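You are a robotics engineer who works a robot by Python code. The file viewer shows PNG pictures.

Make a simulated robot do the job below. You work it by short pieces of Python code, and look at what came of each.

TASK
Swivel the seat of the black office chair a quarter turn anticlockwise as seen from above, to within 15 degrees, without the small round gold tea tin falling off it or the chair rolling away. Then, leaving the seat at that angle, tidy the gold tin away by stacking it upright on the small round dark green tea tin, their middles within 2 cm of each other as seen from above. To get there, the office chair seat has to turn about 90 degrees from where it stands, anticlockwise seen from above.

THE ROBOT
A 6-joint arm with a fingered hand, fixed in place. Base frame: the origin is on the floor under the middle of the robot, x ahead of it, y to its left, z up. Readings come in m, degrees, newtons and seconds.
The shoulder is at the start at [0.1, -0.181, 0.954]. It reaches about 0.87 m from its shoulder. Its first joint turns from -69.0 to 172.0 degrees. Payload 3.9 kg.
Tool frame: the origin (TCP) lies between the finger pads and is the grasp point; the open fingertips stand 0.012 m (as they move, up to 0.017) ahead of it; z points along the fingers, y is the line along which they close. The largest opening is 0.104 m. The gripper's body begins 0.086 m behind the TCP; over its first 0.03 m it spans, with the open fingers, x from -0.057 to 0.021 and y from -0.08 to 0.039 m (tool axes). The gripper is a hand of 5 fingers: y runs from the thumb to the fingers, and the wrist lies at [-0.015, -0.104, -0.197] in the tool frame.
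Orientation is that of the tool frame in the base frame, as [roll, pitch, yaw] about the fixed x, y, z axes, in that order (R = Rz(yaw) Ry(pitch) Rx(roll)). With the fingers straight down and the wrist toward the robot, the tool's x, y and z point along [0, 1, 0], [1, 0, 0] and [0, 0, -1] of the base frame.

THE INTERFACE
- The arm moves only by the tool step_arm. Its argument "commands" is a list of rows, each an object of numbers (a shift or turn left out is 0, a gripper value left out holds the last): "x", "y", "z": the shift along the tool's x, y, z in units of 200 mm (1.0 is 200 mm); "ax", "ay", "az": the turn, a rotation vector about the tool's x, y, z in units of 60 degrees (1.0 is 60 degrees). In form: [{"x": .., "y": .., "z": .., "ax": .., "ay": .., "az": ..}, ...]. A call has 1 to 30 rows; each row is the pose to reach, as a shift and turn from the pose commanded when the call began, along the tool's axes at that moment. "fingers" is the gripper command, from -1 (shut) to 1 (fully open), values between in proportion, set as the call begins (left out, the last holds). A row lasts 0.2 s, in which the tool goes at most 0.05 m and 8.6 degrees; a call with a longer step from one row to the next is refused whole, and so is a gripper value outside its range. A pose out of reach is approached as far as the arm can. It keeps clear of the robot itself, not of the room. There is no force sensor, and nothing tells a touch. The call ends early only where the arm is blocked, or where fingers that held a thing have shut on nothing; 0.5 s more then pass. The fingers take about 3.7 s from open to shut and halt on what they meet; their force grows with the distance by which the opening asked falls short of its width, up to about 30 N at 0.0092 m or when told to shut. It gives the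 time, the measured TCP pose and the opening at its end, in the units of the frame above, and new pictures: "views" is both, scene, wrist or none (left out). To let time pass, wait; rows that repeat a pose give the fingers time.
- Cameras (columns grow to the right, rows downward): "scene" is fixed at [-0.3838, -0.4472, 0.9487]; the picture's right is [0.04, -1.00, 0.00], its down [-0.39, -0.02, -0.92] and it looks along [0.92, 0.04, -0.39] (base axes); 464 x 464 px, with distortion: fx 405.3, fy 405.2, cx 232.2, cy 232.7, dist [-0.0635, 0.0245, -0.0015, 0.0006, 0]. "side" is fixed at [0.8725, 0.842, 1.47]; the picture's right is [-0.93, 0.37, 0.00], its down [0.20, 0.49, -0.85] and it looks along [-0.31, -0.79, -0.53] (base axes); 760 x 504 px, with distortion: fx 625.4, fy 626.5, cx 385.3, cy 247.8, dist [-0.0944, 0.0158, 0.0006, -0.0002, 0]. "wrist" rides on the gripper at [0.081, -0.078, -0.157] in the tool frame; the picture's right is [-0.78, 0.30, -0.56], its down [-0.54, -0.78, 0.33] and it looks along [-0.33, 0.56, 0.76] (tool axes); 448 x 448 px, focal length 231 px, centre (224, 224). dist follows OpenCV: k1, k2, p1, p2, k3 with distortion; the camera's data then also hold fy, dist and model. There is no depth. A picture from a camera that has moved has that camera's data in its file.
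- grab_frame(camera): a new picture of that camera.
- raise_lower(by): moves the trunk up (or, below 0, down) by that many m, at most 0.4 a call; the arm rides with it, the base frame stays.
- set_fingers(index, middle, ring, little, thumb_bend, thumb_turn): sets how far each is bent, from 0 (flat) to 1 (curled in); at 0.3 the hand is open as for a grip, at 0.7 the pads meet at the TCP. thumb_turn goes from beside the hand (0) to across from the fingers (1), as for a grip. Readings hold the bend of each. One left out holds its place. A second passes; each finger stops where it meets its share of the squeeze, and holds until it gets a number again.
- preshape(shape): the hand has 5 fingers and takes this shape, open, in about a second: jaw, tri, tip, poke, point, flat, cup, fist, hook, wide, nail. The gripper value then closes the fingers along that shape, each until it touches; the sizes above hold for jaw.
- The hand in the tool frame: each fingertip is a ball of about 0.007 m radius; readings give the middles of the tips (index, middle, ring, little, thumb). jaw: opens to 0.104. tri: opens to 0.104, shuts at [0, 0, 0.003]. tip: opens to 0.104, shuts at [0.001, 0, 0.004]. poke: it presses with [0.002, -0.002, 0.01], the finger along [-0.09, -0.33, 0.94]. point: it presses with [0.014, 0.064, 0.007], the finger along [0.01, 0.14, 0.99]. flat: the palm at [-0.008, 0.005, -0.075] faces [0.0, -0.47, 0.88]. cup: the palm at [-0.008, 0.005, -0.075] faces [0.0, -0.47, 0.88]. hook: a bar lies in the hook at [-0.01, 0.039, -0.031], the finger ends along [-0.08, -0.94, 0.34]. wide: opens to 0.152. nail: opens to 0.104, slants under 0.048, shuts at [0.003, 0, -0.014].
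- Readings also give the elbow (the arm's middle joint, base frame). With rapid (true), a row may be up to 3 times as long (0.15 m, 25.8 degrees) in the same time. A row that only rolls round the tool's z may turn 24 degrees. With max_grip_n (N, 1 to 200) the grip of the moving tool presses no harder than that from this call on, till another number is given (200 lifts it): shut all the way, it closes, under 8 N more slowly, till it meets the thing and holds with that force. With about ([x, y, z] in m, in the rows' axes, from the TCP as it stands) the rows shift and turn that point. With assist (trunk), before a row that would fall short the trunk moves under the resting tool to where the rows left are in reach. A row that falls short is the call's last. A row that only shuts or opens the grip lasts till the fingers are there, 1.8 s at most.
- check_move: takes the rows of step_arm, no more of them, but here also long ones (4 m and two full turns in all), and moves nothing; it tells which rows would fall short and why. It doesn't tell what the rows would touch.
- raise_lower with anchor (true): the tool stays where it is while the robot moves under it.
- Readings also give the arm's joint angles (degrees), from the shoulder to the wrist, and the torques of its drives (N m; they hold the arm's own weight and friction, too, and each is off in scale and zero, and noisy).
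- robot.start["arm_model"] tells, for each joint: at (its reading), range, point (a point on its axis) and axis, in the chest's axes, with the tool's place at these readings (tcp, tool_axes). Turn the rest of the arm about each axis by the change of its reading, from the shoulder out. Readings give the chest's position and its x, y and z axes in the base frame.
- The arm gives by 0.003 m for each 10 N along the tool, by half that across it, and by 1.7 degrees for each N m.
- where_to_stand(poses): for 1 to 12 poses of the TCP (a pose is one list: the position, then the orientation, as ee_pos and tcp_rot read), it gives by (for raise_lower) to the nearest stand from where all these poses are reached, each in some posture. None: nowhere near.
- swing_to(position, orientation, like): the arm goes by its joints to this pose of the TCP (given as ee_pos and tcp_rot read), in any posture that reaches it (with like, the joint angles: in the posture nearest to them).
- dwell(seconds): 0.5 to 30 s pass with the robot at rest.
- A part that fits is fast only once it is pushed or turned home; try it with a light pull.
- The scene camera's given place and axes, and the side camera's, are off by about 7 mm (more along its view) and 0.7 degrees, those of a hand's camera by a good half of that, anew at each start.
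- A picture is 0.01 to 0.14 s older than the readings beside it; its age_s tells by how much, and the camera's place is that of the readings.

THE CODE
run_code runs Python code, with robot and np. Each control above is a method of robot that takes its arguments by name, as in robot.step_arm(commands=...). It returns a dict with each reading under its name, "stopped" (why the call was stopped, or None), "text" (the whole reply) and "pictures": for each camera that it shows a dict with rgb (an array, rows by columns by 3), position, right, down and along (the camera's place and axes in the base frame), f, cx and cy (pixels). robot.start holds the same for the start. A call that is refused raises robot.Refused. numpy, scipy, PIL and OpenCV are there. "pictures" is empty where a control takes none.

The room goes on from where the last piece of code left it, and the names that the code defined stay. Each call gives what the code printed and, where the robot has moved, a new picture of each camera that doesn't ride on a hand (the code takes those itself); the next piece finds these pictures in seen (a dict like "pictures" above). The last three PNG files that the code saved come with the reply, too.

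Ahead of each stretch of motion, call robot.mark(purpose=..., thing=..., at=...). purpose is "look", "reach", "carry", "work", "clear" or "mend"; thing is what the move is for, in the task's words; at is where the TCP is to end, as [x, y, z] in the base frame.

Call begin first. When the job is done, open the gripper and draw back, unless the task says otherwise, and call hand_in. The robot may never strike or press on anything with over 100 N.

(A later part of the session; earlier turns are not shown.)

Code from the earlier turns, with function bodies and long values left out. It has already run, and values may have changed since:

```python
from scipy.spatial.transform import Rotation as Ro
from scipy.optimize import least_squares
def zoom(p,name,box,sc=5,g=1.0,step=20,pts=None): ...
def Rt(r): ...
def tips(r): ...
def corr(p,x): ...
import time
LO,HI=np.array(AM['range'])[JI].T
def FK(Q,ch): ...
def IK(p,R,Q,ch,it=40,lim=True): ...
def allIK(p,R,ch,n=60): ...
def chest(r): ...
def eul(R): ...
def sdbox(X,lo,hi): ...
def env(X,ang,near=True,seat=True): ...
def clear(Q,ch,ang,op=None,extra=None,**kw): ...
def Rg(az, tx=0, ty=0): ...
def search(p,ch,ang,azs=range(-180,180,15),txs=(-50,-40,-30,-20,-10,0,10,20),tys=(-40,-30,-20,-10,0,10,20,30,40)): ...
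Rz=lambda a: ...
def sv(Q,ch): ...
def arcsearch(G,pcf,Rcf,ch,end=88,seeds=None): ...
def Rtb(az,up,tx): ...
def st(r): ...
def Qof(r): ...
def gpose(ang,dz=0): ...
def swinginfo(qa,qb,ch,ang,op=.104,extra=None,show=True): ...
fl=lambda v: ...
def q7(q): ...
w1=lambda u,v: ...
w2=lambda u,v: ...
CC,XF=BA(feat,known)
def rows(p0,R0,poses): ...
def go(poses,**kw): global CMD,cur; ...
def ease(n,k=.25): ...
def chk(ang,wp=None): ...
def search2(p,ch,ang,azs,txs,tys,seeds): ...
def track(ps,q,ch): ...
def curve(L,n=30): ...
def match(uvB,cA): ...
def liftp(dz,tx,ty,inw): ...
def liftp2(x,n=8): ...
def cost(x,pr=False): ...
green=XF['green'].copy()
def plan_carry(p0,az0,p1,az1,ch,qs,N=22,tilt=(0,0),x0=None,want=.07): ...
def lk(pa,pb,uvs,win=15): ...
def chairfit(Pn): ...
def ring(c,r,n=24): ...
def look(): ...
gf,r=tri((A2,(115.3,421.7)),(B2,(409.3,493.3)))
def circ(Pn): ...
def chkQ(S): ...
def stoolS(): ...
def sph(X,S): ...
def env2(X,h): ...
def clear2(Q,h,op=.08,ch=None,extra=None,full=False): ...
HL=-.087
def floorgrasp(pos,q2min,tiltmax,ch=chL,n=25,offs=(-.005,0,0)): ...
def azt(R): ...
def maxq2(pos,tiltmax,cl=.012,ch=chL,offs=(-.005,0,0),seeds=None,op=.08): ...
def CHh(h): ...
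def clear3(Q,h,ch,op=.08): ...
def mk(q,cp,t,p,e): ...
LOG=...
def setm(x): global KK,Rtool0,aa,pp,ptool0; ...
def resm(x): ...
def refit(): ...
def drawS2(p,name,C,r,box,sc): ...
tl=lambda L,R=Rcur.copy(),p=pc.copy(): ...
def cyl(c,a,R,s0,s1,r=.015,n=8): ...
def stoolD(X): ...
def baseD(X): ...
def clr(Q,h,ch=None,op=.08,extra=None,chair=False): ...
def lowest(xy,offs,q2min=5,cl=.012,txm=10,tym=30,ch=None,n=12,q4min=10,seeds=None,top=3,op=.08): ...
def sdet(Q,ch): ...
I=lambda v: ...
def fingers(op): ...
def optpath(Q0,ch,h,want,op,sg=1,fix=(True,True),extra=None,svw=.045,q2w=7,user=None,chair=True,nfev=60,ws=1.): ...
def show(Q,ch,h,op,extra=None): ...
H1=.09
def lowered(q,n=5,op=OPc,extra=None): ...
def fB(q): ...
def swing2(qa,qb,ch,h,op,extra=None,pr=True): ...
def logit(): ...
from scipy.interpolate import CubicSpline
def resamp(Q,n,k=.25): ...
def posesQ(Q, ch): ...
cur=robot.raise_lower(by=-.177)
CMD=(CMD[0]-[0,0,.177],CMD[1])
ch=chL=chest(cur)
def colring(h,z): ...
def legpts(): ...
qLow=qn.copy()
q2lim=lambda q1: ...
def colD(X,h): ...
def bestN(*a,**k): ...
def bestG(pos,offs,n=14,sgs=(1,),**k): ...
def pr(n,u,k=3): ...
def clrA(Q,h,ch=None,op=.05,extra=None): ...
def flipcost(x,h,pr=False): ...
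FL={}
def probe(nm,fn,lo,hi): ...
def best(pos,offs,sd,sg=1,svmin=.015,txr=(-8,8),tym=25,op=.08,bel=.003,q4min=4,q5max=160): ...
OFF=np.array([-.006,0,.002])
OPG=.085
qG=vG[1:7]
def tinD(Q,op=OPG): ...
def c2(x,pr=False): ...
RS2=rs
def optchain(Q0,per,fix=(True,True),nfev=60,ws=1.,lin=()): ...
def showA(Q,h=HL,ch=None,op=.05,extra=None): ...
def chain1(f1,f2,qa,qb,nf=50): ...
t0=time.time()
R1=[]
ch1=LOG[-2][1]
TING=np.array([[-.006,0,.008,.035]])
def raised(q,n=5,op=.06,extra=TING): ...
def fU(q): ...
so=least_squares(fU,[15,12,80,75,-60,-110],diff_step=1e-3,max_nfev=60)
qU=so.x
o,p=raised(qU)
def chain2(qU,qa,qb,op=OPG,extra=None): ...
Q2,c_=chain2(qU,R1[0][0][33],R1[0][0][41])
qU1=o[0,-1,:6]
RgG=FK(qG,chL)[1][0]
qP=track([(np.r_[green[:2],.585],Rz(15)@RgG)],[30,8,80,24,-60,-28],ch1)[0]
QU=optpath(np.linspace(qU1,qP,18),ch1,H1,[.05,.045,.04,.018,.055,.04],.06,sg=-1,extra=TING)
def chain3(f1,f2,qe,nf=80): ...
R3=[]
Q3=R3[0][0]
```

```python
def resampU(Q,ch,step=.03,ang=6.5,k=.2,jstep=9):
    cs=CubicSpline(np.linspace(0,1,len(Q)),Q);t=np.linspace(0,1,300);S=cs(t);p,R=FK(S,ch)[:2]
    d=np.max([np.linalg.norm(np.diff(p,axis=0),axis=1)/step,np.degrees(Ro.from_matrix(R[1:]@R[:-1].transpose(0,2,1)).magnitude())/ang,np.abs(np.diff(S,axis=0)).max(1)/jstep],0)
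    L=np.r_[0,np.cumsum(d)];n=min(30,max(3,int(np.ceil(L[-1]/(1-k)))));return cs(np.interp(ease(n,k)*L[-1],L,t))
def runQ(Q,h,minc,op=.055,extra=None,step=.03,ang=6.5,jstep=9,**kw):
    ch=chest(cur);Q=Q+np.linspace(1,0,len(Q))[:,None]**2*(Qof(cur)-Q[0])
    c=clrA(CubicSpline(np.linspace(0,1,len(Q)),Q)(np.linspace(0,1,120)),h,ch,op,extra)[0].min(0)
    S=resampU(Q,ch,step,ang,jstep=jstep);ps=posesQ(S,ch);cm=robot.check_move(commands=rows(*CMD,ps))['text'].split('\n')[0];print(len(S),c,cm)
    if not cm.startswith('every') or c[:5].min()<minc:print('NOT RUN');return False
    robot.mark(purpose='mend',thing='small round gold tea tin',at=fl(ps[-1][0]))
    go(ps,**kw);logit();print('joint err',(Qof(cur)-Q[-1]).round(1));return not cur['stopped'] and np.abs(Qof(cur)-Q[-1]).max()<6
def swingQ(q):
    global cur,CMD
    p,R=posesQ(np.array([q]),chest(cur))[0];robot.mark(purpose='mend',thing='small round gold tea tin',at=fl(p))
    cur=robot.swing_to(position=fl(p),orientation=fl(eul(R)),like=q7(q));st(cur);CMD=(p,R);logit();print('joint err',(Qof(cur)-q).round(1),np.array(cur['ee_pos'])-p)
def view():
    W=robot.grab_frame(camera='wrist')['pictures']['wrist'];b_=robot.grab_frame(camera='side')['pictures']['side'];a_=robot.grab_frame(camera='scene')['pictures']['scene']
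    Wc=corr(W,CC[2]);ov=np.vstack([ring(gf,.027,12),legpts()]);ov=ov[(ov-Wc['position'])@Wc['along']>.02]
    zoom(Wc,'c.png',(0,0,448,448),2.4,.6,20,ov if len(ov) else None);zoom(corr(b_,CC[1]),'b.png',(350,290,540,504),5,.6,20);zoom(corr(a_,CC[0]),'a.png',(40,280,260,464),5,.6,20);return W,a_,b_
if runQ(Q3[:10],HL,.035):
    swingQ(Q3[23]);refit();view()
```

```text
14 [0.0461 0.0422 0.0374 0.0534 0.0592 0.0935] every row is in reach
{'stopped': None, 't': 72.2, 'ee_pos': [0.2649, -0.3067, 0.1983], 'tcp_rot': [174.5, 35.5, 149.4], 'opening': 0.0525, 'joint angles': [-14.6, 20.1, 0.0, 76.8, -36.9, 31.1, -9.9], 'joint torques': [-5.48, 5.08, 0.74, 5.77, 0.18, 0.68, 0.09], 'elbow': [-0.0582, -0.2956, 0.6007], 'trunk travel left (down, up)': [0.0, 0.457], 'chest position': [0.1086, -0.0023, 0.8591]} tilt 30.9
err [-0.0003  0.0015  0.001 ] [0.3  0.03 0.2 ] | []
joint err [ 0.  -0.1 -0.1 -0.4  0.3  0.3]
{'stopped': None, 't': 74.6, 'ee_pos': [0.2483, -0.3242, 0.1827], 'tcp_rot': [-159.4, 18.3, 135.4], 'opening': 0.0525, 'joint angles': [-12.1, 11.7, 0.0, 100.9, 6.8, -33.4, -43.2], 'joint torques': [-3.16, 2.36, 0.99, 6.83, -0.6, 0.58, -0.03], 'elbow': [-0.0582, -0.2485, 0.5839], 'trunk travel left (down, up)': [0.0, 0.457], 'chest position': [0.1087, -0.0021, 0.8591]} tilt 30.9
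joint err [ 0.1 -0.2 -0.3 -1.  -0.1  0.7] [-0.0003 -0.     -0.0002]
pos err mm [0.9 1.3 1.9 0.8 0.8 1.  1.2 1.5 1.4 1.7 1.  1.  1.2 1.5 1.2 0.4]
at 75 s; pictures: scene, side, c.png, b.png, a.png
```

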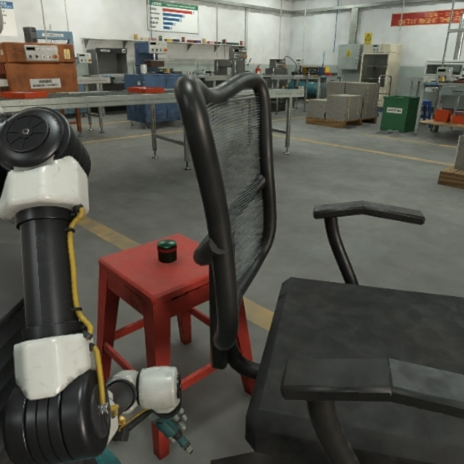

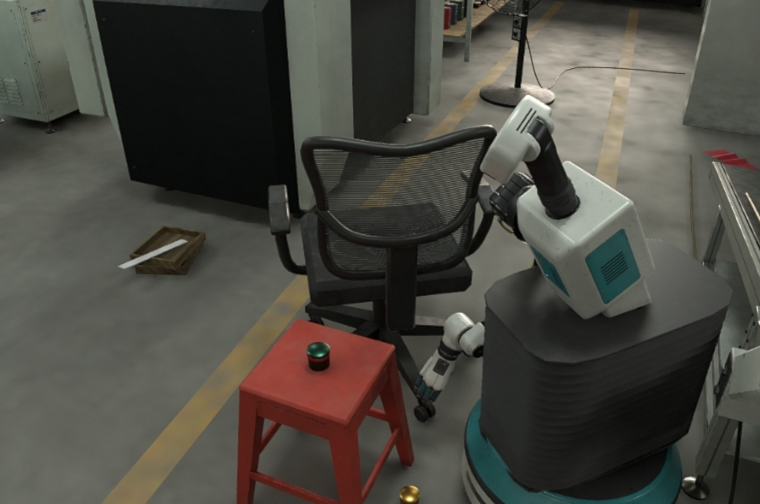

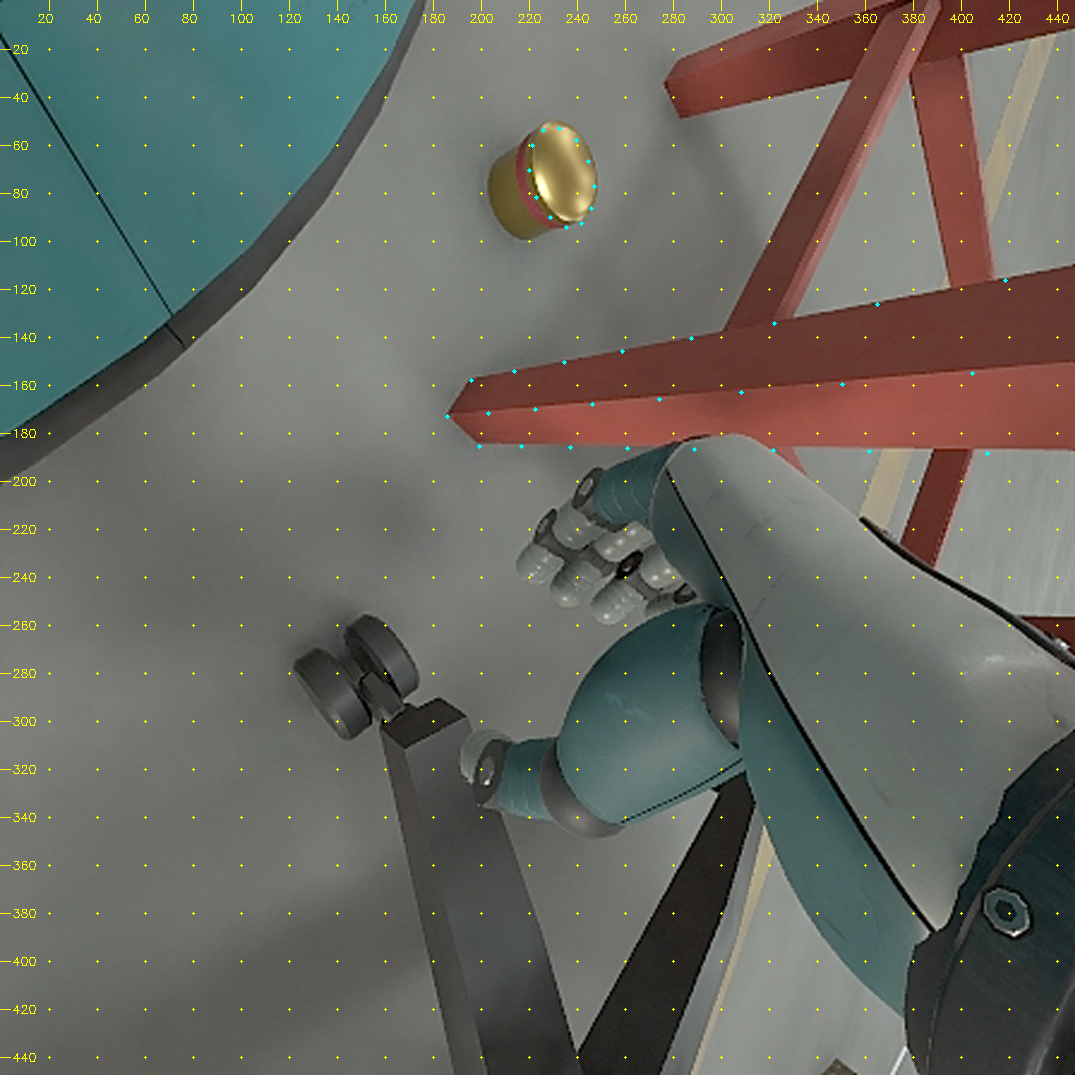

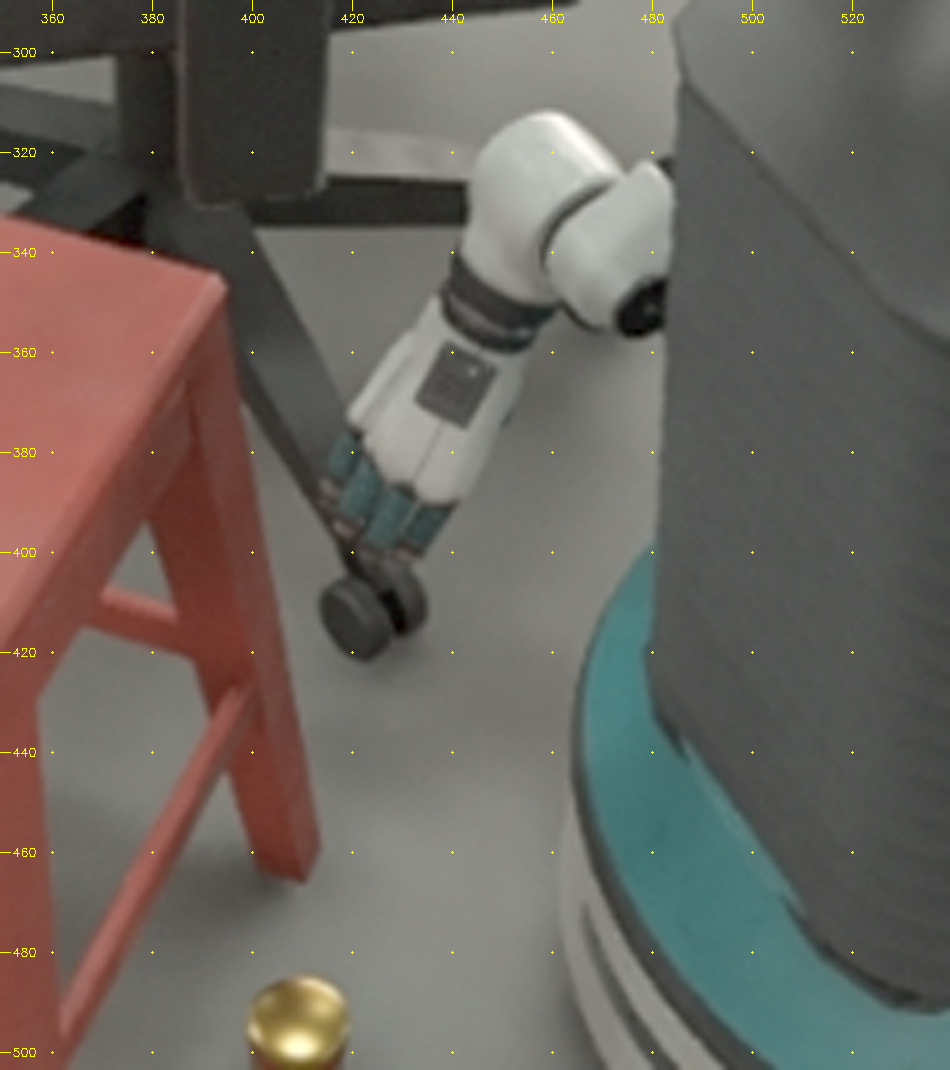

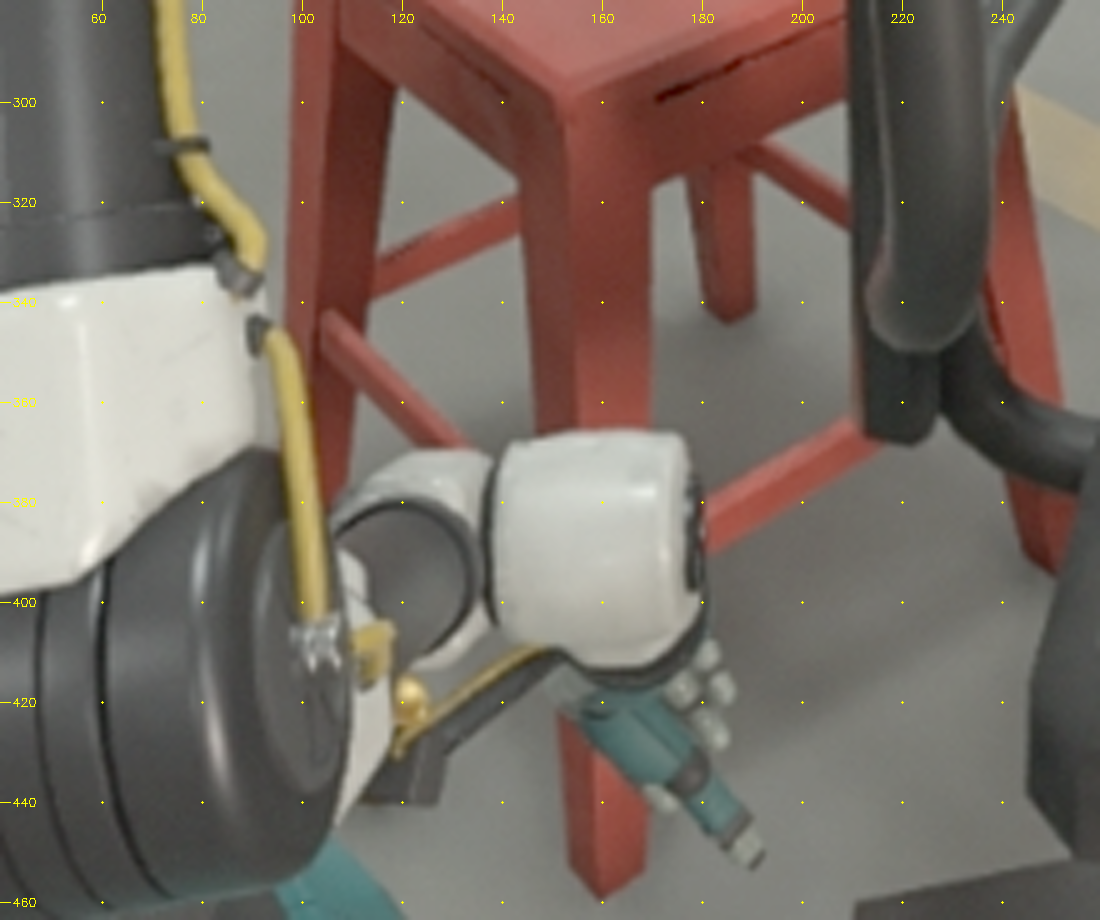

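```python
QQ=np.vstack([Q3[23:],Q2[3:9]])
# even out the spacing before splining
def even(Q,n=24,w=(1.5,3,1,.5,.7,.4)):
    L=np.r_[0,np.cumsum(np.linalg.norm(np.diff(Q,axis=0)*w,axis=1))];t=np.linspace(0,L[-1],n);return np.array([np.interp(t,L,Q[:,j]) for j in range(6)]).T
if runQ(even(QQ),HL,.027,op=OPG,fingers=.635):
    refit();L16=view();chL=chest(cur)
    print(chkQ(Q2[9:]));print(chkQ(Q2[[16]]));showA(np.linspace(Qof(cur),Q2[16],9),op=OPG)
```

```text
20 [0.0308 0.0543 0.0324 0.0513 0.0501 0.0675] every row is in reach
{'stopped': None, 't': 79.1, 'ee_pos': [0.3031, -0.136, 0.0974], 'tcp_rot': [158.4, -16.9, 155.1], 'opening': 0.0858, 'joint angles': [27.1, 12.4, 0.0, 45.0, 88.3, -67.0, -113.4], 'joint torques': [3.95, 4.34, 1.15, 4.99, 0.62, -0.8, -0.13], 'elbow': [0.1498, -0.2526, 0.5142], 'trunk travel left (down, up)': [0.0, 0.457], 'chest position': [0.11, -0.0024, 0.8599]} tilt 31.0
err [0.0013 0.0017 0.0006] [0.31 0.24 0.15] | []
joint err [ 0.2  0.1 -0.2  0.3 -0.5 -0.2]
pos err mm [0.9 1.3 1.9 1.  0.8 1.1 0.9 1.9 1.4 1.7 0.7 1.1 1.  1.6 1.3 0.4 1.4]
every row is in reach
every row is in reach
[[   0   27   12   45   88  -67 -113  303 -137   98   30   74   37   58   55   69  -40]
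 [   1   29   12   41   93  -65 -112  312 -126   98   30   60   32   64   60   68  -32]
 [   2   31   11   36   98  -64 -110  322 -116   98   30   48   30   69   65   69  -24]
 [   3   32   11   32  102  -62 -108  333 -107   98   28   40   29   75   71   70  -17]
 [   4   34   10   27  107  -61 -106  343 -100   99   27   34   31   81   76   72  -10]
 [   5   36   10   23  112  -59 -104  353  -94   99   26   30   34   86   82   74   -3]
 [   6   38    9   19  117  -57 -102  363  -89   99   26   27   38   90   87   77    4]
 [   7   40    9   14  121  -56 -101  373  -86   99   27   26   42   94   93   77   11]
 [   8   41    8   10  126  -54  -99  381  -84   99   27   29   37   95   98   72   18]]
at 79 s; pictures: scene, side, c.png, b.png, a.png
```

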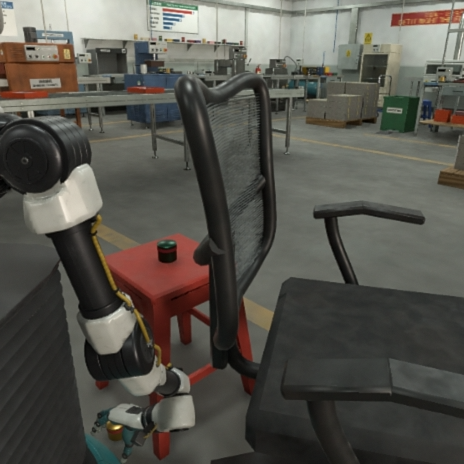

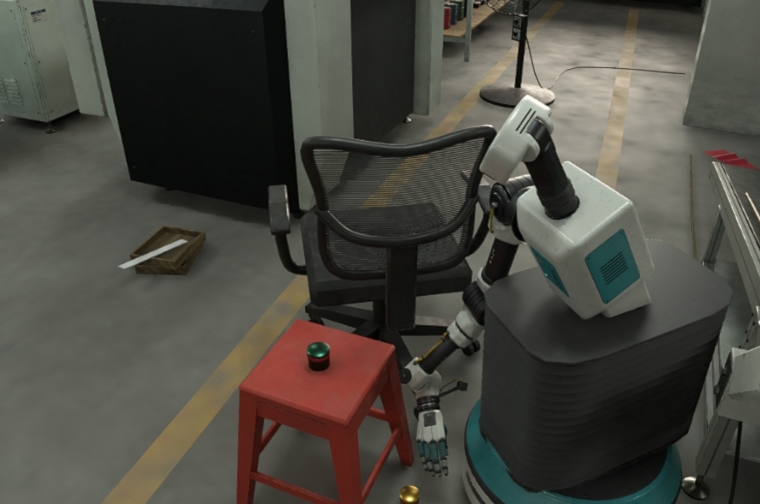

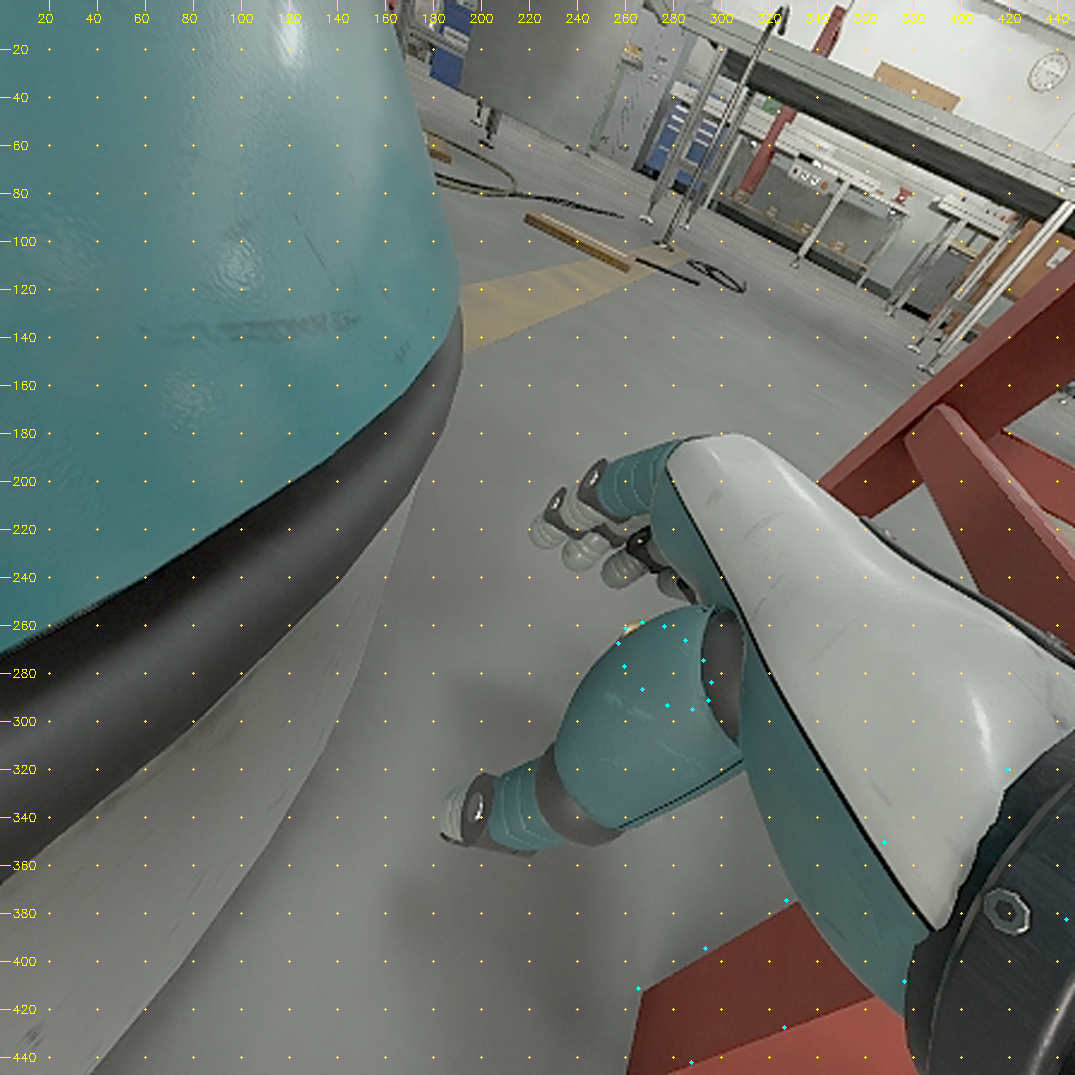

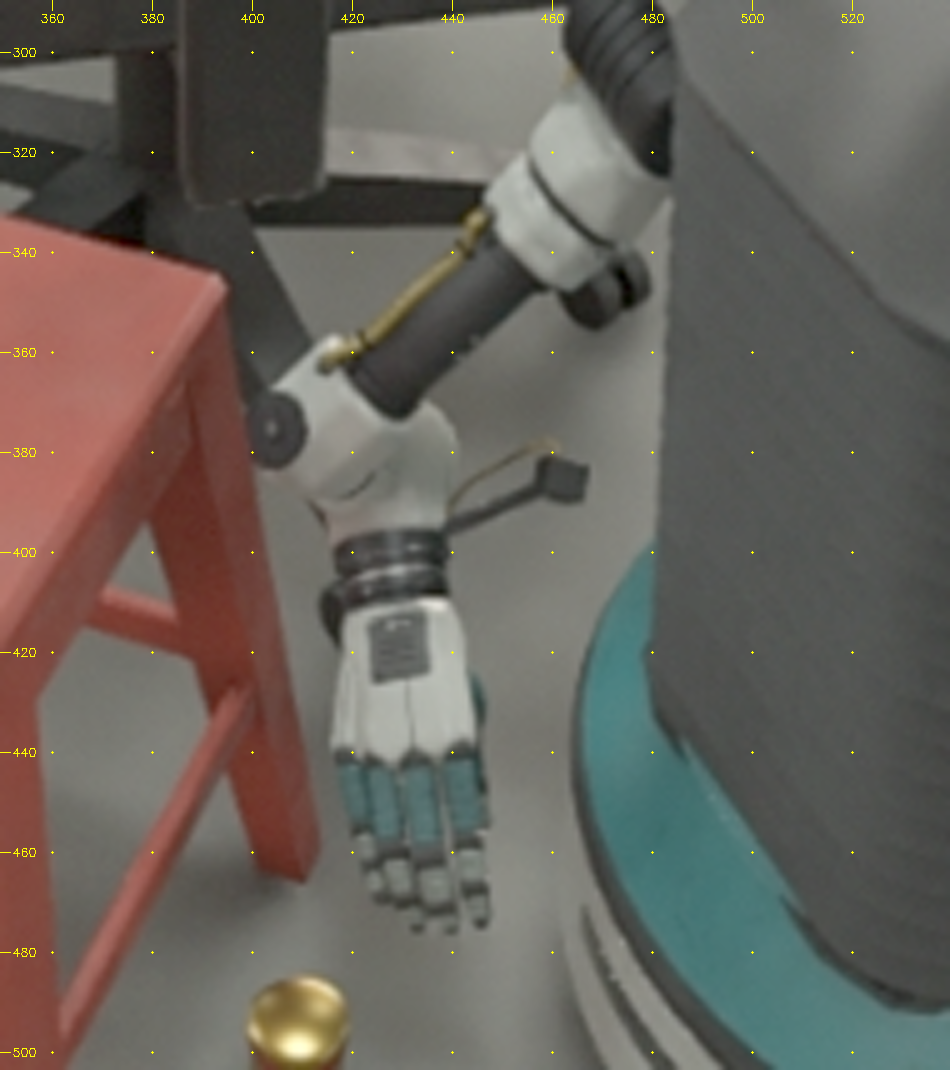

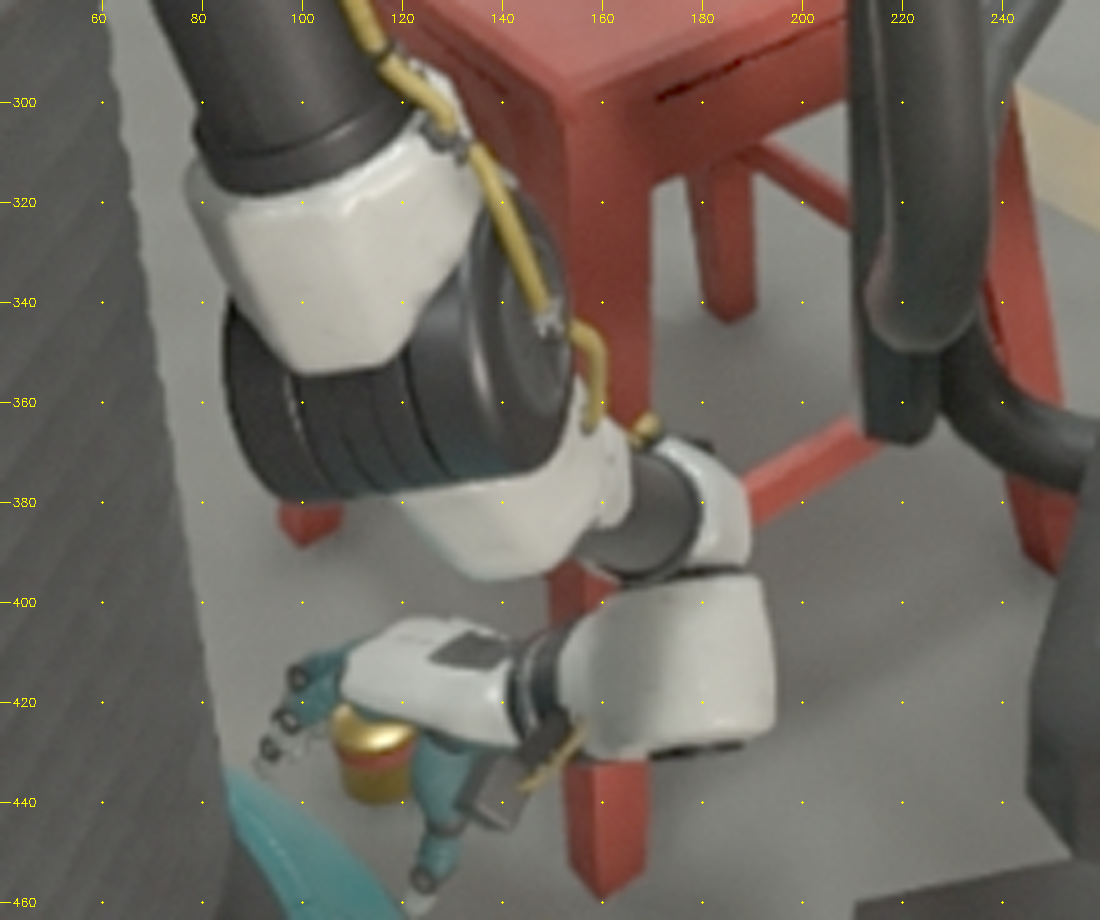

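```python
def twins(q,op=OPG,extra=None):
    p,R=[v[0] for v in FK(q,chL)[:2]]
    for t in allIK(p,R,chL,200):print('   ',I(t),I(clrA(np.linspace(Qof(cur),t,15),HL,chL,op,extra)[0].min(0)*1000),'q2 margin %.1f'%(t[1]-q2lim(t[0])),sdet(t,chL))
for q in(Q2[16],Q2[16]+[-1,.5,-1,-3,-3,0],Q2[16]+[-2,1.5,-1,-8,-6,2]):
    print(I(q));twins(q)
```

```text
[41, 8, 10, 126, -54, -99]
    [31, 8, 32, 120, -47, -87] [25, 25, 31, 58, 55, 69] q2 margin -0.2 [-0.0162]
    [41, 8, 10, 126, -54, -99] [26, 26, 29, 58, 55, 68] q2 margin 6.6 [0.0177]
[40, 9, 9, 123, -57, -99]
    [29, 8, 33, 117, -50, -86] [30, 21, 17, 58, 55, 69] q2 margin 0.3 [-0.0183]
    [40, 9, 9, 123, -57, -99] [30, 21, 16, 58, 55, 68] q2 margin 5.5 [0.0199]
[39, 10, 9, 118, -60, -97]
    [27, 9, 33, 112, -54, -83] [30, 24, -6, 58, 55, 67] q2 margin 1.3 [-0.0192]
    [39, 10, 9, 118, -60, -97] [30, 24, -6, 58, 55, 67] q2 margin 5.4 [0.0206]
at 79 s; pictures: none, as the robot has not moved
```

```python
qa_real=Qof(cur)
swingQ(Q2[16]);refit();chL=chest(cur);L17=view()
```

```text
{'stopped': None, 't': 81.5, 'ee_pos': [0.3793, -0.0846, 0.0985], 'tcp_rot': [171.6, -47.8, 95.1], 'opening': 0.0858, 'joint angles': [41.0, 8.3, 0.0, 10.4, 125.8, -54.0, -98.5], 'joint torques': [6.46, 2.0, 1.03, 2.85, 0.48, -1.04, -0.16], 'elbow': [0.2282, -0.2295, 0.5225], 'trunk travel left (down, up)': [0.0, 0.457], 'chest position': [0.1102, -0.0022, 0.8598]} tilt 31.0
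joint err [-0.4  0.   0.5 -0.1  0.2  0.3] [-0.0009 -0.0001  0.001 ]
pos err mm [0.8 1.2 1.9 1.  0.8 1.1 0.9 1.9 1.4 1.7 0.8 1.1 1.2 1.6 1.3 0.4 1.6 0.6]
at 81 s; pictures: scene, side, c.png, b.png, a.png
```

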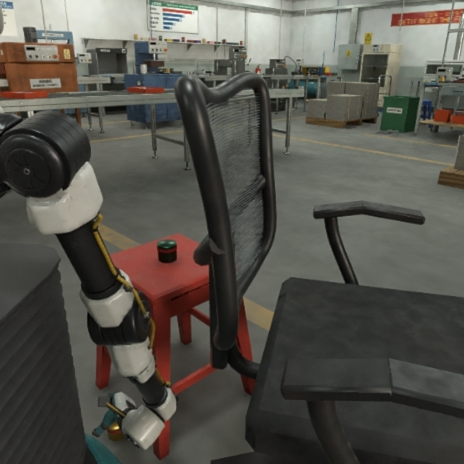

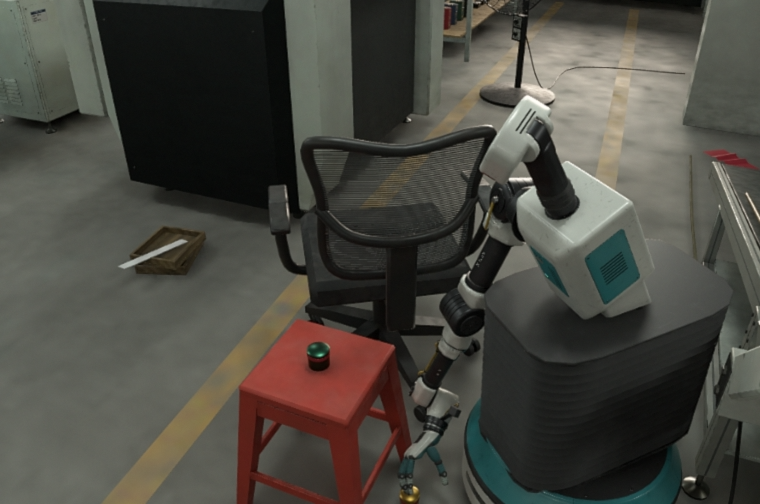

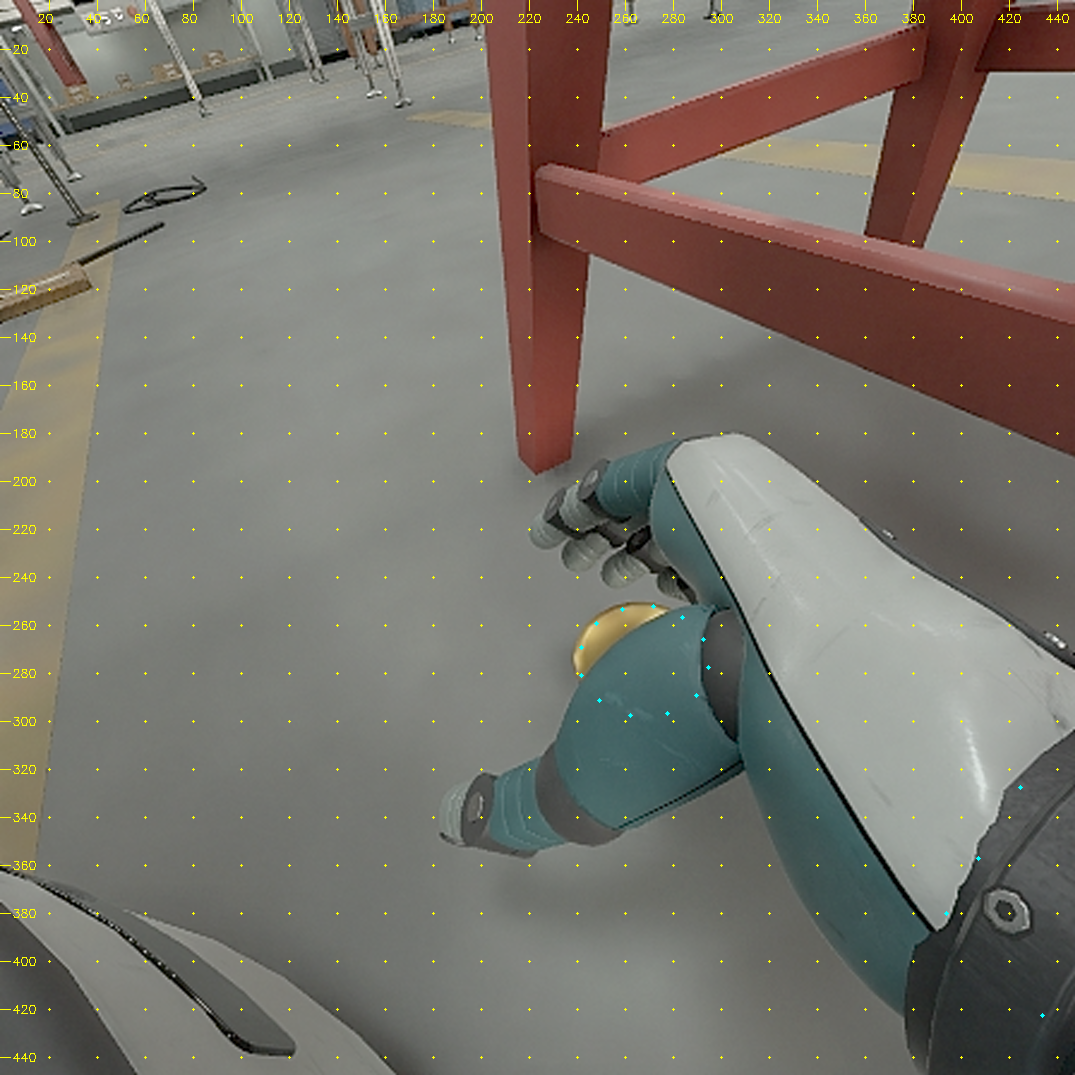

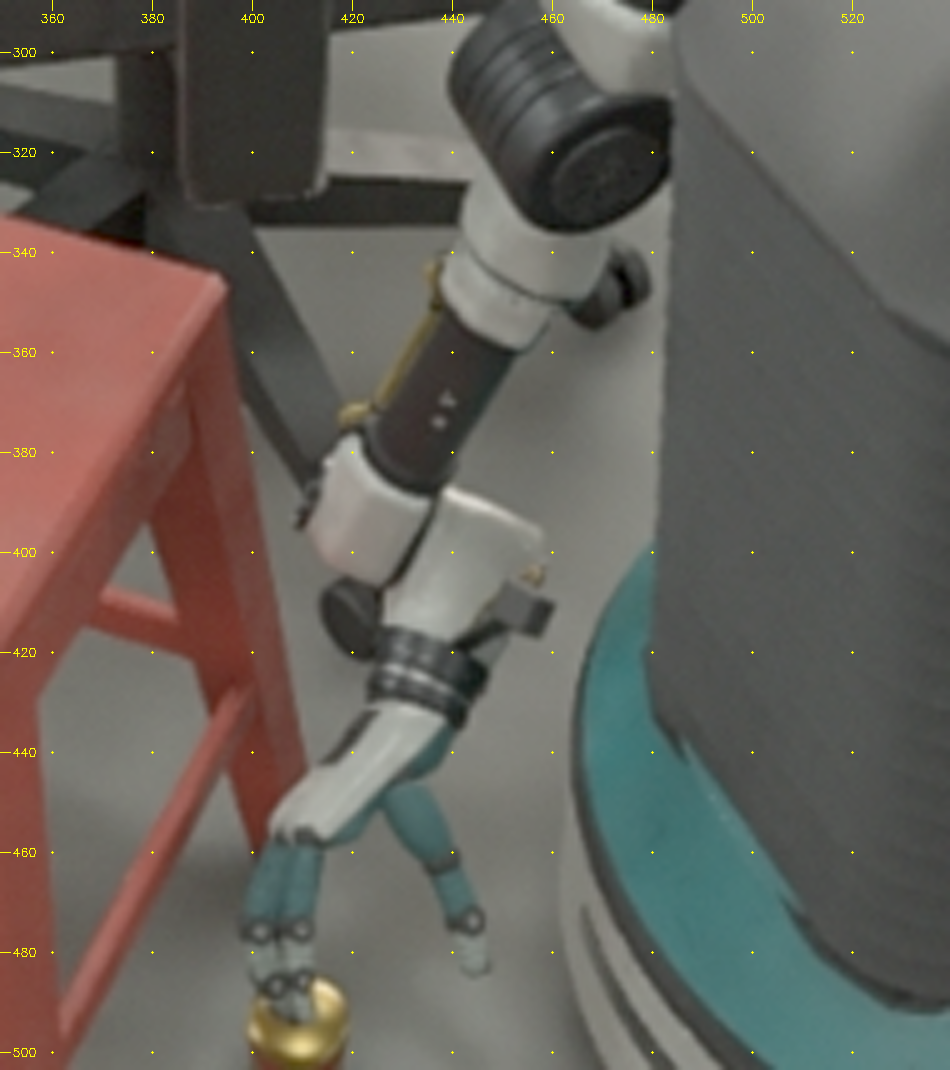

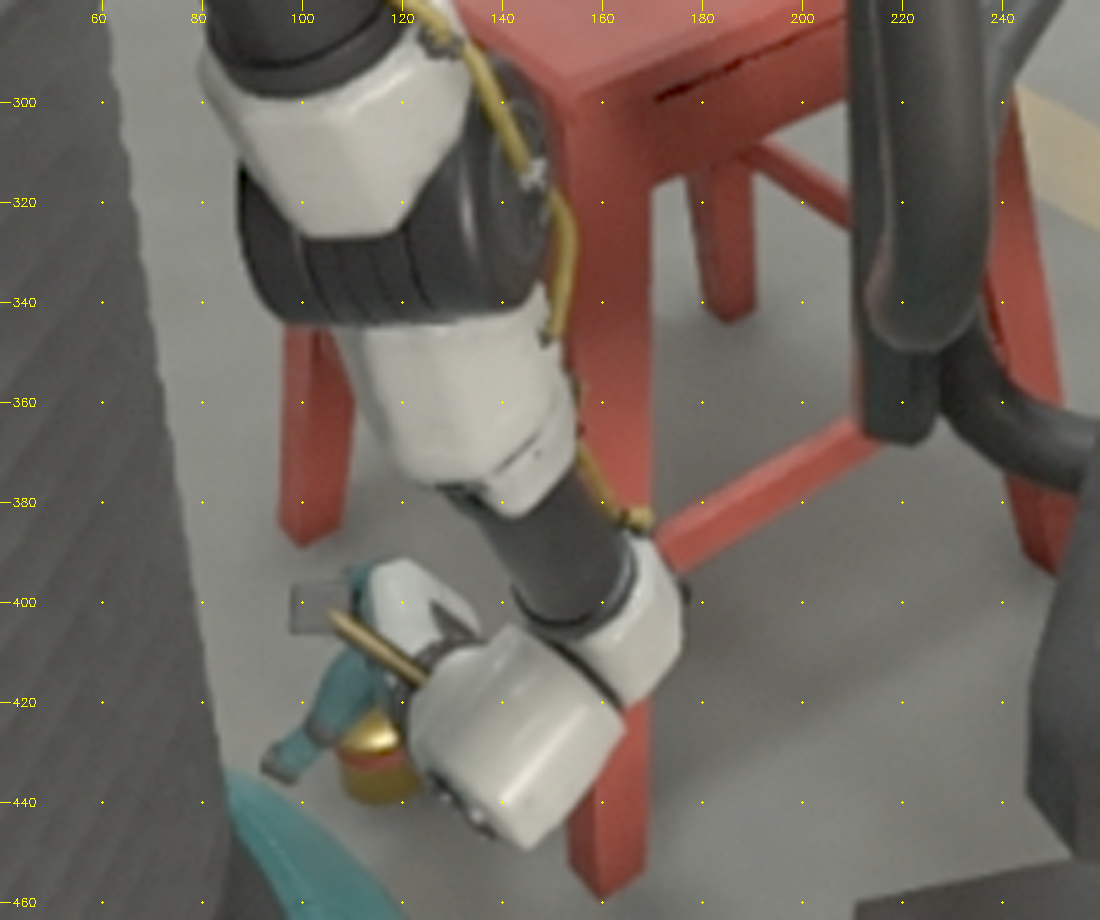

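```python
gf=np.array([.4155,-.1112,.0448])
vG=best(np.r_[gf[:2],.029],OFF,qG,q4min=7,q5max=156,txr=(-2.5,2.5),tym=11,svmin=.012,bel=.004,op=OPG);print(I(vG));qG=vG[1:7]
def per4(Q,i):
    c,p,R=clr(Q,HL,chL,OPG)
    return np.c_[100*np.maximum(0,.024-c[:,:3]),200*np.maximum(0,.005-c[:,3]),300*np.maximum(0,.017-sdet(Q,chL)),1.5*np.maximum(0,q2lim(Q[:,0])+1.2-Q[:,1]),200*np.maximum(0,.012-tinD(Q)),.5*np.maximum(0,5-np.minimum(Q-LO,HI-Q).min(1))]
qb_real=Qof(cur)
Q4,c_=optchain(np.linspace(qb_real,qG,9),per4,ws=1.5);showA(Q4,op=OPG);print(tinD(Q4))
if tinD(Q4).min()>.008 and runQ(Q4,HL,.017,op=OPG,step=.012,ang=4,jstep=5):
    L18=view();print('tin in tool',Rt(cur).T@(np.r_[gf[:2],.029]-cur['ee_pos']))
    zoom(corr(L18[0],CC[2]),'c.png',(120,170,320,370),5,.6,10,np.vstack([ring(gf,.0275,16),ring(gf*[1,1,0],.025,16),tips(cur)]))
```

```text
[21, 44, 2, 7, 156, -22, -148, -3, -2, 11, 21, 27, 21, 5, 17]
[[   0   41    8   10  126  -54  -98  380  -84   98   27   28   36   95   98   71   17]
 [   1   41    8   10  130  -50 -105  390  -87   88   26   25   33   99  105   66   17]
 [   2   41    7    9  134  -46 -111  398  -91   78   24   26   28  102  111   59   18]
 [   3   42    6    9  138  -42 -117  405 -100   68   23   30   23  104  115   50   18]
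 [   4   42    6    8  142  -38 -123  411 -108   59   21   35   22  105  119   40   18]
 [   5   43    5    7  147  -33 -129  413 -116   48   20   41   21  108  124   31   18]
 [   6   43    4    7  153  -28 -135  415 -118   40   20   34   19  113  131   25   18]
 [   7   44    3    7  156  -24 -141  416 -108   35   21   26   19  120  144   21   17]
 [   8   44    2    7  156  -22 -148  416 -106   32   21   27   21  123  150   18   17]]
[0.0262 0.0209 0.0142 0.0119 0.0153 0.0121 0.0119 0.0117 0.0124]
14 [0.0198 0.0245 0.0192 0.0955 0.0981 0.0181] every row is in reach
{'stopped': None, 't': 84.5, 'ee_pos': [0.416, -0.1055, 0.0307], 'tcp_rot': [177.8, -11.2, 87.4], 'opening': 0.0858, 'joint angles': [43.9, 2.3, 0.0, 7.8, 155.1, -21.5, -146.6], 'joint torques': [7.1, 0.23, 1.02, 3.58, 0.39, -0.86, -0.04], 'elbow': [0.2476, -0.1925, 0.5246], 'trunk travel left (down, up)': [0.0, 0.457], 'chest position': [0.1104, -0.002, 0.8598]} tilt 31.0
err [-0.0003  0.0003 -0.0009] [ 0.4   0.28 -0.13] | []
joint err [-0.3 -0.1  0.8 -0.7  0.4  1. ]
tin in tool [-0.0059 -0.0003  0.0005]
at 85 s; pictures: scene, side, b.png, a.png, c.png
```

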